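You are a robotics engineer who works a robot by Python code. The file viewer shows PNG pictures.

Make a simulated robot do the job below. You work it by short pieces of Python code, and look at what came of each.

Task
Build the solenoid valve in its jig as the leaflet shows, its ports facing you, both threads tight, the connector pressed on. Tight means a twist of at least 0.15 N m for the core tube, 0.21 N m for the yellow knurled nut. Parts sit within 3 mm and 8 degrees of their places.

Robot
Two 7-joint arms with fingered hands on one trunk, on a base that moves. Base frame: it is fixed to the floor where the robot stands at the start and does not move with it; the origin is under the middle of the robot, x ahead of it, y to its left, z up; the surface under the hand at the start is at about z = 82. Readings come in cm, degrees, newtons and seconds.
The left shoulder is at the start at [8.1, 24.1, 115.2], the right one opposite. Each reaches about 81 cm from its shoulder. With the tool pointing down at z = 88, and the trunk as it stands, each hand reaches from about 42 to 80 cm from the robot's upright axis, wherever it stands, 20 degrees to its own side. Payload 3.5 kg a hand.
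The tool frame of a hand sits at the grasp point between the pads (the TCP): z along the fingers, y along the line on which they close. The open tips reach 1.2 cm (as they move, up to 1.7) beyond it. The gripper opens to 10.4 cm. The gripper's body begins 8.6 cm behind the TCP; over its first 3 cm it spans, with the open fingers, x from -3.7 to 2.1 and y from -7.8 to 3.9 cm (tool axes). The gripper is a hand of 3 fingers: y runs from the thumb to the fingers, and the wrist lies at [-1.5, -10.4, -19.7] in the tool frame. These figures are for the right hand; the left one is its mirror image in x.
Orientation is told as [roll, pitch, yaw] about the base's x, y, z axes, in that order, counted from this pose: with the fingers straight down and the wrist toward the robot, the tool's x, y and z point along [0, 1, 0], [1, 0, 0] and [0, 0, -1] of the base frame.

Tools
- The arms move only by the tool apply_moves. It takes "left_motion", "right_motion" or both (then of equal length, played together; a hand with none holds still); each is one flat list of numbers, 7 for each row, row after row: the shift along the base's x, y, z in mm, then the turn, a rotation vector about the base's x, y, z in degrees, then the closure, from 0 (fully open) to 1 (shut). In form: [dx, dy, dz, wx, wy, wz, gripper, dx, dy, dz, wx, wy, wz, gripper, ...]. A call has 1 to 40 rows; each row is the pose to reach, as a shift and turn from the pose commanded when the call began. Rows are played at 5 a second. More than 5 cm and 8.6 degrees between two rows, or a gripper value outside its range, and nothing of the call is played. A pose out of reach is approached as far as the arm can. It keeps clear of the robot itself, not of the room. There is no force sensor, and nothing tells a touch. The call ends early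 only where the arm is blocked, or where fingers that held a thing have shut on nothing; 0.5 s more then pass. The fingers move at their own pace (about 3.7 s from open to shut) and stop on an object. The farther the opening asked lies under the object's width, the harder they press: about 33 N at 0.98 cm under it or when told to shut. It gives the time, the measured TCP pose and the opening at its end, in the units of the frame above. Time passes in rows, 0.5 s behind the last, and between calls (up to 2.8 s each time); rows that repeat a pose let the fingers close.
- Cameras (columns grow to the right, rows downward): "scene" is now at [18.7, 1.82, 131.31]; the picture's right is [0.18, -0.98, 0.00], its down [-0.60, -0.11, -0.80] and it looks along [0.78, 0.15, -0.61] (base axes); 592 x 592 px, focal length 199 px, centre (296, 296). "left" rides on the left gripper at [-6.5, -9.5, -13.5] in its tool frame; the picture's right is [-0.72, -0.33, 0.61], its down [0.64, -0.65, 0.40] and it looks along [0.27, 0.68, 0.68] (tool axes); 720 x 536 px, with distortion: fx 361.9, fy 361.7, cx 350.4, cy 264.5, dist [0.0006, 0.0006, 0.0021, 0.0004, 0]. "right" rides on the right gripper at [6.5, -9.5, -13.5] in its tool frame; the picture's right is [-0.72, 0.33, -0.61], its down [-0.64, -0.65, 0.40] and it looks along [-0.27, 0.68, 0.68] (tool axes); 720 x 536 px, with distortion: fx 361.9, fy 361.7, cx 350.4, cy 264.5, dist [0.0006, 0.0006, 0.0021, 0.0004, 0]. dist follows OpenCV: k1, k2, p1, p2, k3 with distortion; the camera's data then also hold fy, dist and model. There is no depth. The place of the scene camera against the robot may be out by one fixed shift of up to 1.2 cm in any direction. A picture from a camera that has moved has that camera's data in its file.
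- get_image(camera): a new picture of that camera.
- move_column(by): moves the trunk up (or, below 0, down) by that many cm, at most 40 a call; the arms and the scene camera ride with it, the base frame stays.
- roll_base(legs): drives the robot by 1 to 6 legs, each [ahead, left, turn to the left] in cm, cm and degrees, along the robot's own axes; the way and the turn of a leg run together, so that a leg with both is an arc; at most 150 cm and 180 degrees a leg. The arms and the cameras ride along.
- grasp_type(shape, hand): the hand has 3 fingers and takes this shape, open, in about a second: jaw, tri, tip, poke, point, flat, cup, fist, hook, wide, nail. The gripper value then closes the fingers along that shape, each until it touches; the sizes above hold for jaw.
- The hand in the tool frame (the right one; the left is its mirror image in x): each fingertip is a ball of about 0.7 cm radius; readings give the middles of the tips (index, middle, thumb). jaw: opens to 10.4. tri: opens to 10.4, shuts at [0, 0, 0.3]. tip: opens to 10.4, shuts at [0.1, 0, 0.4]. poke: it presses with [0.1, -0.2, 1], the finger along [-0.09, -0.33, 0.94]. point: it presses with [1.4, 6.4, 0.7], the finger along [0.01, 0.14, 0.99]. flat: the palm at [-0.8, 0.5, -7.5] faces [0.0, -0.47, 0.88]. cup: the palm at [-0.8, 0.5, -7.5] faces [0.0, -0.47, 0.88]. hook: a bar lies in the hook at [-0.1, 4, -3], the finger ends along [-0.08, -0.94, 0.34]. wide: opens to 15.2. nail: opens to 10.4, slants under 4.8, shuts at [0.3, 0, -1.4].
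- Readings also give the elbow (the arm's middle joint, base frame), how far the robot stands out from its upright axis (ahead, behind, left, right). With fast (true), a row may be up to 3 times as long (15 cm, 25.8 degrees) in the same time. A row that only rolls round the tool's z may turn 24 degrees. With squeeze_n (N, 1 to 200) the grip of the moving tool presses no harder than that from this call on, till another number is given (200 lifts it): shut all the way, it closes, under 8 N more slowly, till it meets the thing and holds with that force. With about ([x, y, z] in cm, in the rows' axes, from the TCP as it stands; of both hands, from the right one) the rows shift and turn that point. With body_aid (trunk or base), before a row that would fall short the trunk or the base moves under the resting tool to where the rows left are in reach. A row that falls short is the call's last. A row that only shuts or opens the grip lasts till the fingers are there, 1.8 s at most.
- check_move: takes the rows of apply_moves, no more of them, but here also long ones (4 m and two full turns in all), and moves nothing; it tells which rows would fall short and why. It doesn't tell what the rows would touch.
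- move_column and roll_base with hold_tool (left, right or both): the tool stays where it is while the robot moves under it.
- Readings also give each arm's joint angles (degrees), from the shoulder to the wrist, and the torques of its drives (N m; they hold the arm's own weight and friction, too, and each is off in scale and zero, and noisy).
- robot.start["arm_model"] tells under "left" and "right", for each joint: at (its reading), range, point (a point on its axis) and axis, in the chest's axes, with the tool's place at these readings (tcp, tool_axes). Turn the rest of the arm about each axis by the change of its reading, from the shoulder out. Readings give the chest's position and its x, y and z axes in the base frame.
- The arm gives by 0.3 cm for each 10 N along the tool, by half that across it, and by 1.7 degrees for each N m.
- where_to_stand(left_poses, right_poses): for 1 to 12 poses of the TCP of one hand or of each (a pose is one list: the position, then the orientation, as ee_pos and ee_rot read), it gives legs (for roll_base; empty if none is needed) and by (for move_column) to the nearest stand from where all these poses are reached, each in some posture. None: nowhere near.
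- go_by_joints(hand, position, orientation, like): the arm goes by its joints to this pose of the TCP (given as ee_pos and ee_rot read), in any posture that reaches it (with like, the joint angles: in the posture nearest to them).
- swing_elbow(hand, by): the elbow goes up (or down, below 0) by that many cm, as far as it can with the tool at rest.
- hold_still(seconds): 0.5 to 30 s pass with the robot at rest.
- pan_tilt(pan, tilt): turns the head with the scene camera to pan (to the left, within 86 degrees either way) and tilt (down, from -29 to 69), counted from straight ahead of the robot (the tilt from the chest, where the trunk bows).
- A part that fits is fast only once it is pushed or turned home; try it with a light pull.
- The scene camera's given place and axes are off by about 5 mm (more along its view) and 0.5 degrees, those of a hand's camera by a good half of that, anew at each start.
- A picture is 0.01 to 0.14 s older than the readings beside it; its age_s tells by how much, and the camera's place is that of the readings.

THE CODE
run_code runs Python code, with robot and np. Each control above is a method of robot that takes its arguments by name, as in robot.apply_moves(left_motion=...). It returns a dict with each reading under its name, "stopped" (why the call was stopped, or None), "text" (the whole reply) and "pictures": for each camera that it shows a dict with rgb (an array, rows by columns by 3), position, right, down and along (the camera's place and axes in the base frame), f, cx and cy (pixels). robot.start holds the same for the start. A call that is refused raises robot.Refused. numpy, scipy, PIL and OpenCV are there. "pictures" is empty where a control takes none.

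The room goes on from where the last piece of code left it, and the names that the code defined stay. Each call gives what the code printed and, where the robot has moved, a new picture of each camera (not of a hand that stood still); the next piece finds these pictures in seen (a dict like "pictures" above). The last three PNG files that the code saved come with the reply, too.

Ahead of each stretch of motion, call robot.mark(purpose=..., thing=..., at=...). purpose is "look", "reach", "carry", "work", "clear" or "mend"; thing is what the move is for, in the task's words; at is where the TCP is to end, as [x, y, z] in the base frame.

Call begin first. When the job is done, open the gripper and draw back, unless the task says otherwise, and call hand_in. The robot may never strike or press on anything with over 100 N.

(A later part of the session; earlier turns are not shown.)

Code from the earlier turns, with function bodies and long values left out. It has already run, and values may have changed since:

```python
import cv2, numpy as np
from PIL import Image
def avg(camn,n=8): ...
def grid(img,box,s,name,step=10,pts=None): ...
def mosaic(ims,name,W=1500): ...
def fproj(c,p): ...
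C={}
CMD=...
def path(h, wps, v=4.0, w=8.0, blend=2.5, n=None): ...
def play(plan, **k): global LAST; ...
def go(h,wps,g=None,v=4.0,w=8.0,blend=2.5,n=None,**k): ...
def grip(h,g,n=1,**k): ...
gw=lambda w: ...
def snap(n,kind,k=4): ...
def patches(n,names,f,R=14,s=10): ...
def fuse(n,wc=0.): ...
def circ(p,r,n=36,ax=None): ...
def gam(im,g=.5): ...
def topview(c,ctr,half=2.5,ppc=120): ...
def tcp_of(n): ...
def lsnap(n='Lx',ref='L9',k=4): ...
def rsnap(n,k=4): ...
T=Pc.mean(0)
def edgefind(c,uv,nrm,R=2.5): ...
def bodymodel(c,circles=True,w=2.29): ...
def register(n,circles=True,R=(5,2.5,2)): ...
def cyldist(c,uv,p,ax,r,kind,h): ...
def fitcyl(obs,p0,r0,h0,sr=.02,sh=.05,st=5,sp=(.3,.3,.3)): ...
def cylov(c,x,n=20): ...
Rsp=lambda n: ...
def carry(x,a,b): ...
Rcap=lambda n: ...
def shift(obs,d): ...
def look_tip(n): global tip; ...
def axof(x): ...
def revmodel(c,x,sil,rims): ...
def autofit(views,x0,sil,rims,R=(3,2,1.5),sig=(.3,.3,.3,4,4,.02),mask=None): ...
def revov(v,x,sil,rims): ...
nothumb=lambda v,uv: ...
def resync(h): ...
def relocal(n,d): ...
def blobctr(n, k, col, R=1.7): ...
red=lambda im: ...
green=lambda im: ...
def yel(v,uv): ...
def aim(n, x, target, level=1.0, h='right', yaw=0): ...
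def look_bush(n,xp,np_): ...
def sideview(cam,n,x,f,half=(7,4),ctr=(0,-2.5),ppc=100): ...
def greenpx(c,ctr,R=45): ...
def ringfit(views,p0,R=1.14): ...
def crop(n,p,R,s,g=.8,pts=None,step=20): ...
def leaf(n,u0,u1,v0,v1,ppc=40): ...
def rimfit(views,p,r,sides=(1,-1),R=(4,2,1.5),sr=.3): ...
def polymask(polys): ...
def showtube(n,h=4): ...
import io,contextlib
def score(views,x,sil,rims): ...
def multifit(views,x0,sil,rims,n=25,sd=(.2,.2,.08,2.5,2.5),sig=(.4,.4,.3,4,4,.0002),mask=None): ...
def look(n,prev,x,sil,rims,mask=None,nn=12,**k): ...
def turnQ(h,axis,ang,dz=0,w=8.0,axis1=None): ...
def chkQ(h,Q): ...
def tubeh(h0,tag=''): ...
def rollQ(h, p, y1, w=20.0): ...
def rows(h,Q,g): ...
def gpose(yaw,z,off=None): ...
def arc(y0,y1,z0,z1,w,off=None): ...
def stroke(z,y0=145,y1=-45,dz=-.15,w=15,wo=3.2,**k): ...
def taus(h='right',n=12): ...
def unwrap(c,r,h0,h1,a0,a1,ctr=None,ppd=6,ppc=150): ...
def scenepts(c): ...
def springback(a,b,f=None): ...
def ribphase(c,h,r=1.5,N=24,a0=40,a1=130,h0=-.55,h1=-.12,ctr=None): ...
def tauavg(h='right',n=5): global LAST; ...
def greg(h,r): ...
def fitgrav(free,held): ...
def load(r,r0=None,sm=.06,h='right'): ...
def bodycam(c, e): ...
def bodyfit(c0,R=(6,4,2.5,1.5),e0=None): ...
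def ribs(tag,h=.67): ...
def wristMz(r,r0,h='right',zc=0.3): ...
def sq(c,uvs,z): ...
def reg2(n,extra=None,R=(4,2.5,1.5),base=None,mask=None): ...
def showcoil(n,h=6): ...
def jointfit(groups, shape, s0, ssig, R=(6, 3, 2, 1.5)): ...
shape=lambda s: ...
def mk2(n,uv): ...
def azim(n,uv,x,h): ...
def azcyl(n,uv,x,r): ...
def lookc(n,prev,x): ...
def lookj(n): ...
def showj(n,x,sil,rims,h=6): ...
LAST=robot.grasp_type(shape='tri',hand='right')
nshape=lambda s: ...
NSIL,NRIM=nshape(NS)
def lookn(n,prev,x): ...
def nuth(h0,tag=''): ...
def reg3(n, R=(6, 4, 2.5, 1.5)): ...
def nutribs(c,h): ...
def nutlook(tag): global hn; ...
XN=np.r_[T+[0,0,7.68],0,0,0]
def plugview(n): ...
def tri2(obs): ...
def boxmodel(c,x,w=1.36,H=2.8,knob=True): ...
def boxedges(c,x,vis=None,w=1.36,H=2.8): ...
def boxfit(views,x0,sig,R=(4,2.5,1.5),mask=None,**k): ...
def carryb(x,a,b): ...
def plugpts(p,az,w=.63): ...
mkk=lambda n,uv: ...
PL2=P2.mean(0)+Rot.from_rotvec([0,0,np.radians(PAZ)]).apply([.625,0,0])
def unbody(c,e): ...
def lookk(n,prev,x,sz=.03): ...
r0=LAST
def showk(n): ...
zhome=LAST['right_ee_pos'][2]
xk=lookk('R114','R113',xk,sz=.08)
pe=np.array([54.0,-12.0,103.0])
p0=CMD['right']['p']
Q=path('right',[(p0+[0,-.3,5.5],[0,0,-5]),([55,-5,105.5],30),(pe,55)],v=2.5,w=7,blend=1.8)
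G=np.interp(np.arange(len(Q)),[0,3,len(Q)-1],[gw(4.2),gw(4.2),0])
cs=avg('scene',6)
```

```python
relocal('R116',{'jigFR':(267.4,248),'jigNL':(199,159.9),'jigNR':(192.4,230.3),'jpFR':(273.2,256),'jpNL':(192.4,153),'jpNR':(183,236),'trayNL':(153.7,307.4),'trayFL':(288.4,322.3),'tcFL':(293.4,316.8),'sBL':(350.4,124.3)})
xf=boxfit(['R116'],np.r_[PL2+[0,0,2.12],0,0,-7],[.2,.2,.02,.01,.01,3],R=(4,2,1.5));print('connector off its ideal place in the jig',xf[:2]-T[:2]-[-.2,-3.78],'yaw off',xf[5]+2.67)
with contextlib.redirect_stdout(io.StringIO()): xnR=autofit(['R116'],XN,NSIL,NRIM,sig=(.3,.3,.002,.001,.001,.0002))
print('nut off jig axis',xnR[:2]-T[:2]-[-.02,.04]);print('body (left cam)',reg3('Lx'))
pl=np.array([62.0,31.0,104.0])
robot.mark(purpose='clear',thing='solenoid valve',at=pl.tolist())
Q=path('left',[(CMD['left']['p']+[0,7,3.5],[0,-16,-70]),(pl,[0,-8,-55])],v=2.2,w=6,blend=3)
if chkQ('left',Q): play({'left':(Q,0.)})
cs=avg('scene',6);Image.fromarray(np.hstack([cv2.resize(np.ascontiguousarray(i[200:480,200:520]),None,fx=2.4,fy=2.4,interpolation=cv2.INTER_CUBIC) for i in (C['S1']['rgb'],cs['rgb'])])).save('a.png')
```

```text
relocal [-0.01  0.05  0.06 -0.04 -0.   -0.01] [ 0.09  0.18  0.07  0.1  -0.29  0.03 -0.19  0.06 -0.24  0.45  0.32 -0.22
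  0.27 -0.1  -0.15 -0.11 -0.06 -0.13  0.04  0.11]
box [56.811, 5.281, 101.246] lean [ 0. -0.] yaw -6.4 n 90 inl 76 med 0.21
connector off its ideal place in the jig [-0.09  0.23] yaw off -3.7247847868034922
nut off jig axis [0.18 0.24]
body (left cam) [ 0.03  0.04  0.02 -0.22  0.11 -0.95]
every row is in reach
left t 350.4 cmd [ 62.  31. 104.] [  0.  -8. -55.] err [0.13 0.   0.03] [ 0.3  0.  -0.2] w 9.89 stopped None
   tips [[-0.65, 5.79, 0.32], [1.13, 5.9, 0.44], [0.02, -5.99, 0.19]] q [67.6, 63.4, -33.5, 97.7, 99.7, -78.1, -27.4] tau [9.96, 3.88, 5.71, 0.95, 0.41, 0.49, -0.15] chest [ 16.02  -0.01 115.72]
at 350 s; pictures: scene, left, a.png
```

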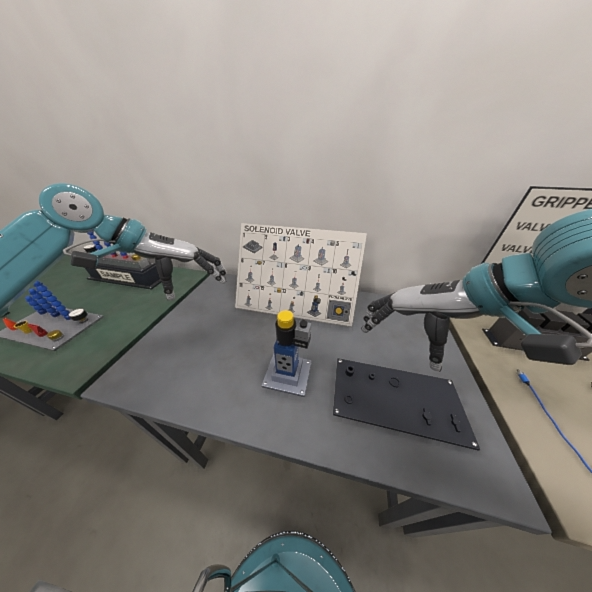

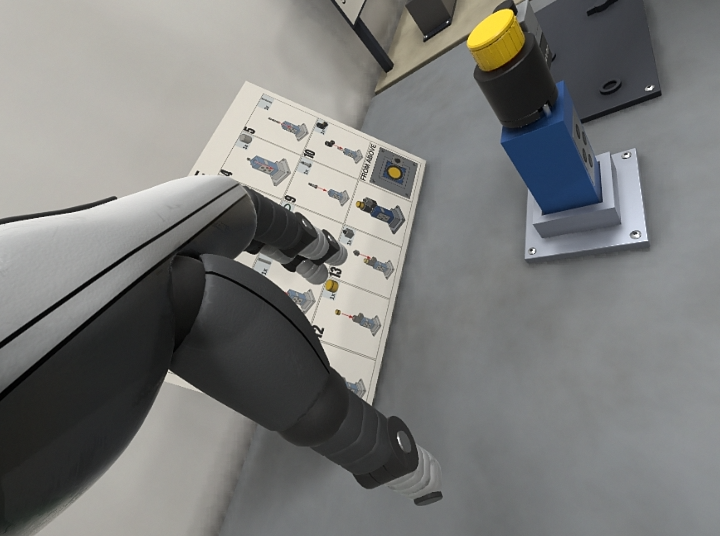

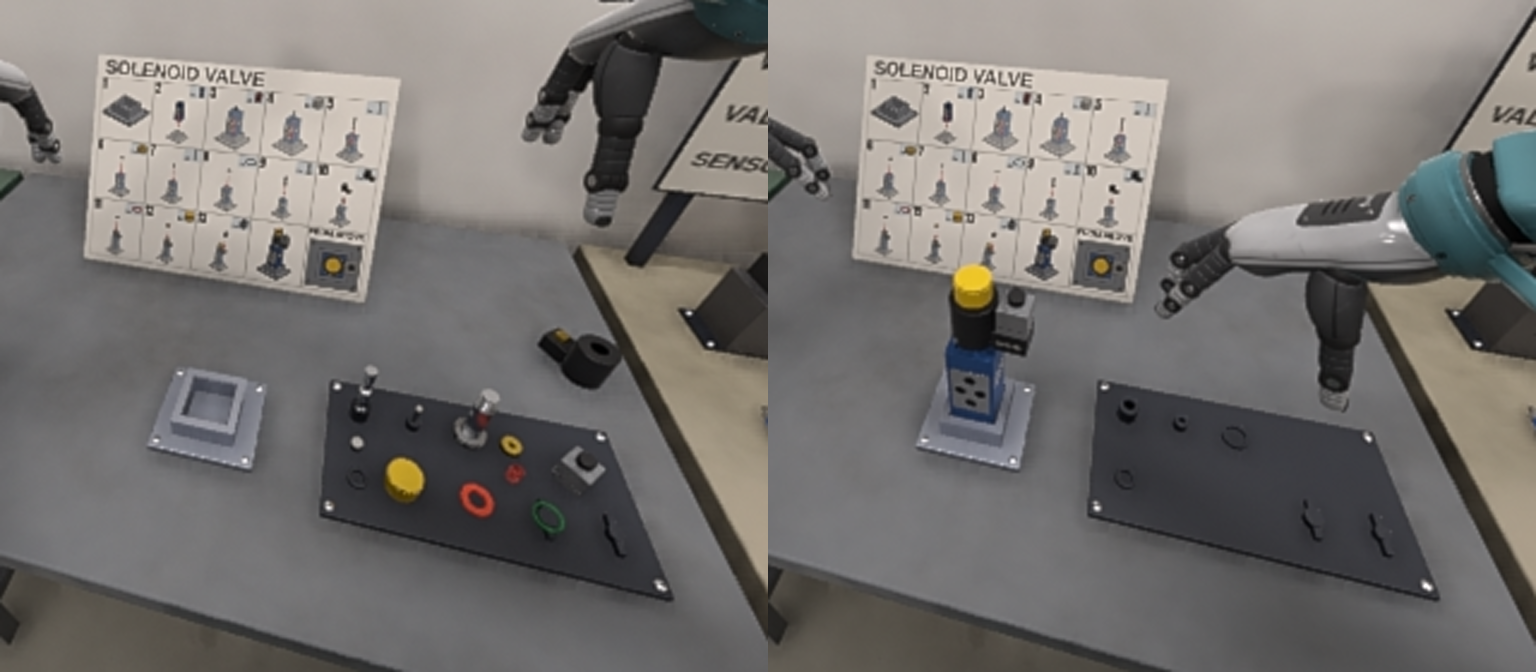

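```python
snap('L10','left');fuse('L10')
patches('L10',['jigFL','jigNL','jigNR','jpFL','jpNL','jpNR','trayNL','sBR'],'b.png')
```

```text
at 350 s; pictures: b.png
```

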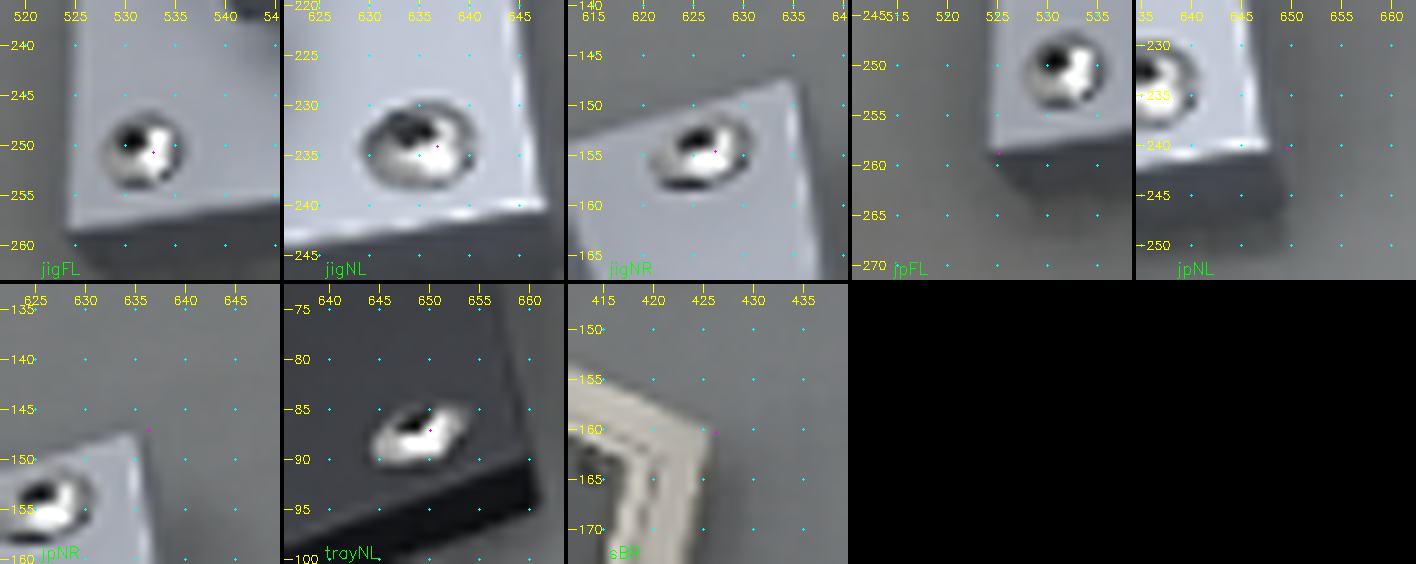

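```python
relocal('L10',{'jigFL':(531.7,250.6),'jigNL':(635,234.1),'jigNR':(625.8,154.8),'jpFL':(524.2,258.6),'jpNL':(647.9,240.6),'jpNR':(635,147.1),'trayNL':(648.9,87.4),'sBR':(425.7,160.3)})
xf2=autofit(['R116','L10'],xnR-[.1,.15,-.05,0,0,0],NSIL,NRIM,sig=(.3,.3,.3,.001,.001,.0002));print('nut off jig axis',xf2[:2]-T[:2]-[-.02,.04])
xg=boxfit(['R116'],xf+[-.06,-.1,xf2[2]-XN[2],0,0,0],[.2,.2,.002,.01,.01,3],R=(3,2,1.5));print('connector off ideal',xg[:2]-T[:2]-[-.2,-3.78],'yaw off',xg[5]+2.67)
mosaic([crop('L10',T+[0,0,4],70,5,g=.7,step=50,pts=np.vstack([revov('L10',xf2,NSIL,NRIM),fproj(C['L10'],boxedges(C['L10'],xg)[0])])),crop('R116',T+[0,-1,4],70,5,g=.7,step=50,pts=np.vstack([revov('R116',xf2,NSIL,NRIM),fproj(C['R116'],boxedges(C['R116'],xg)[0])]))],'a.png')
```

```text
relocal [ 0.06  0.   -0.05 -0.01  0.03 -0.  ] [ 0.04  0.07  0.28  0.02  0.05 -0.02 -0.09  0.12  0.13 -0.3  -0.06  0.18
 -0.09 -0.02 -0.06  0.01]
base-T [-0.013, 0.054, 7.807] lean [-0.  0.] dr 0.000 n {'R116': 70, 'L10': 70} inl 108 med 0.34
nut off jig axis [0.01 0.01]
box [56.714, 5.128, 101.373] lean [ 0. -0.] yaw -6.8 n 90 inl 76 med 0.11
connector off ideal [-0.19  0.07] yaw off -4.1478901087759015
at 350 s; pictures: a.png
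```

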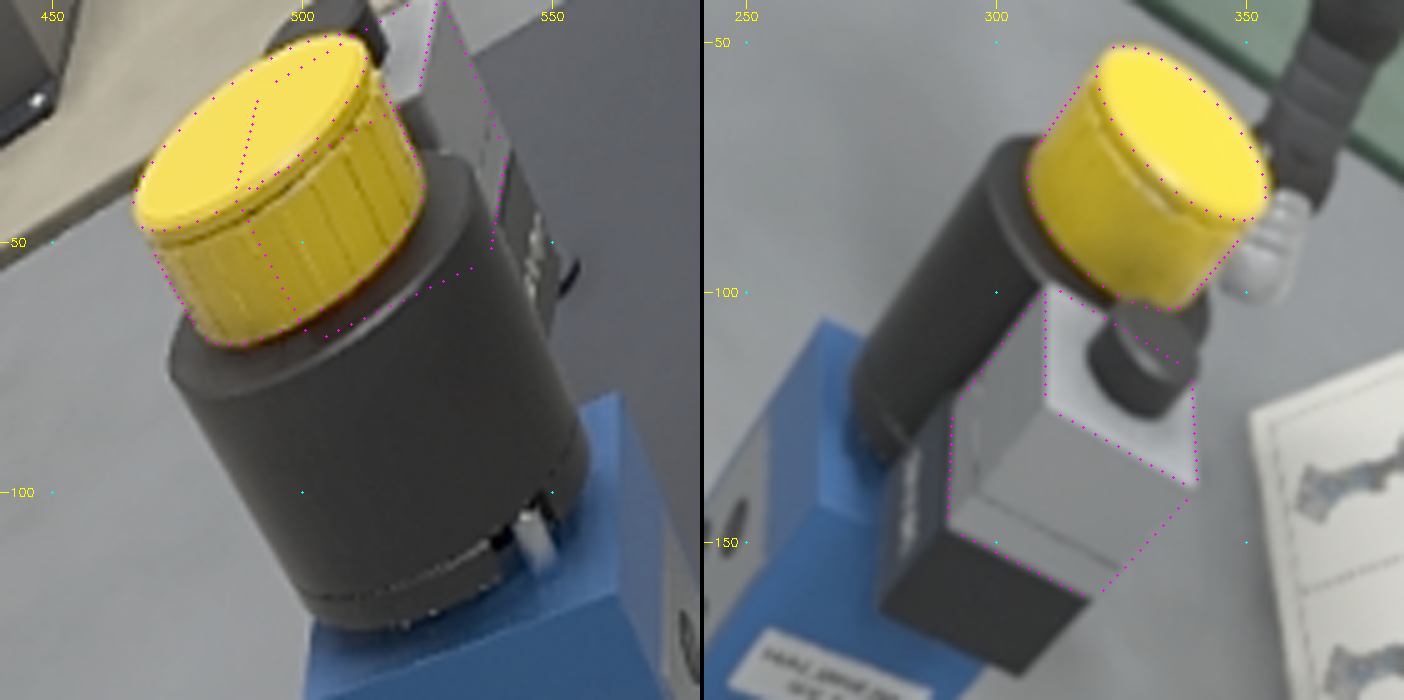

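Request:
hand_in()

```text
Handed in.
```

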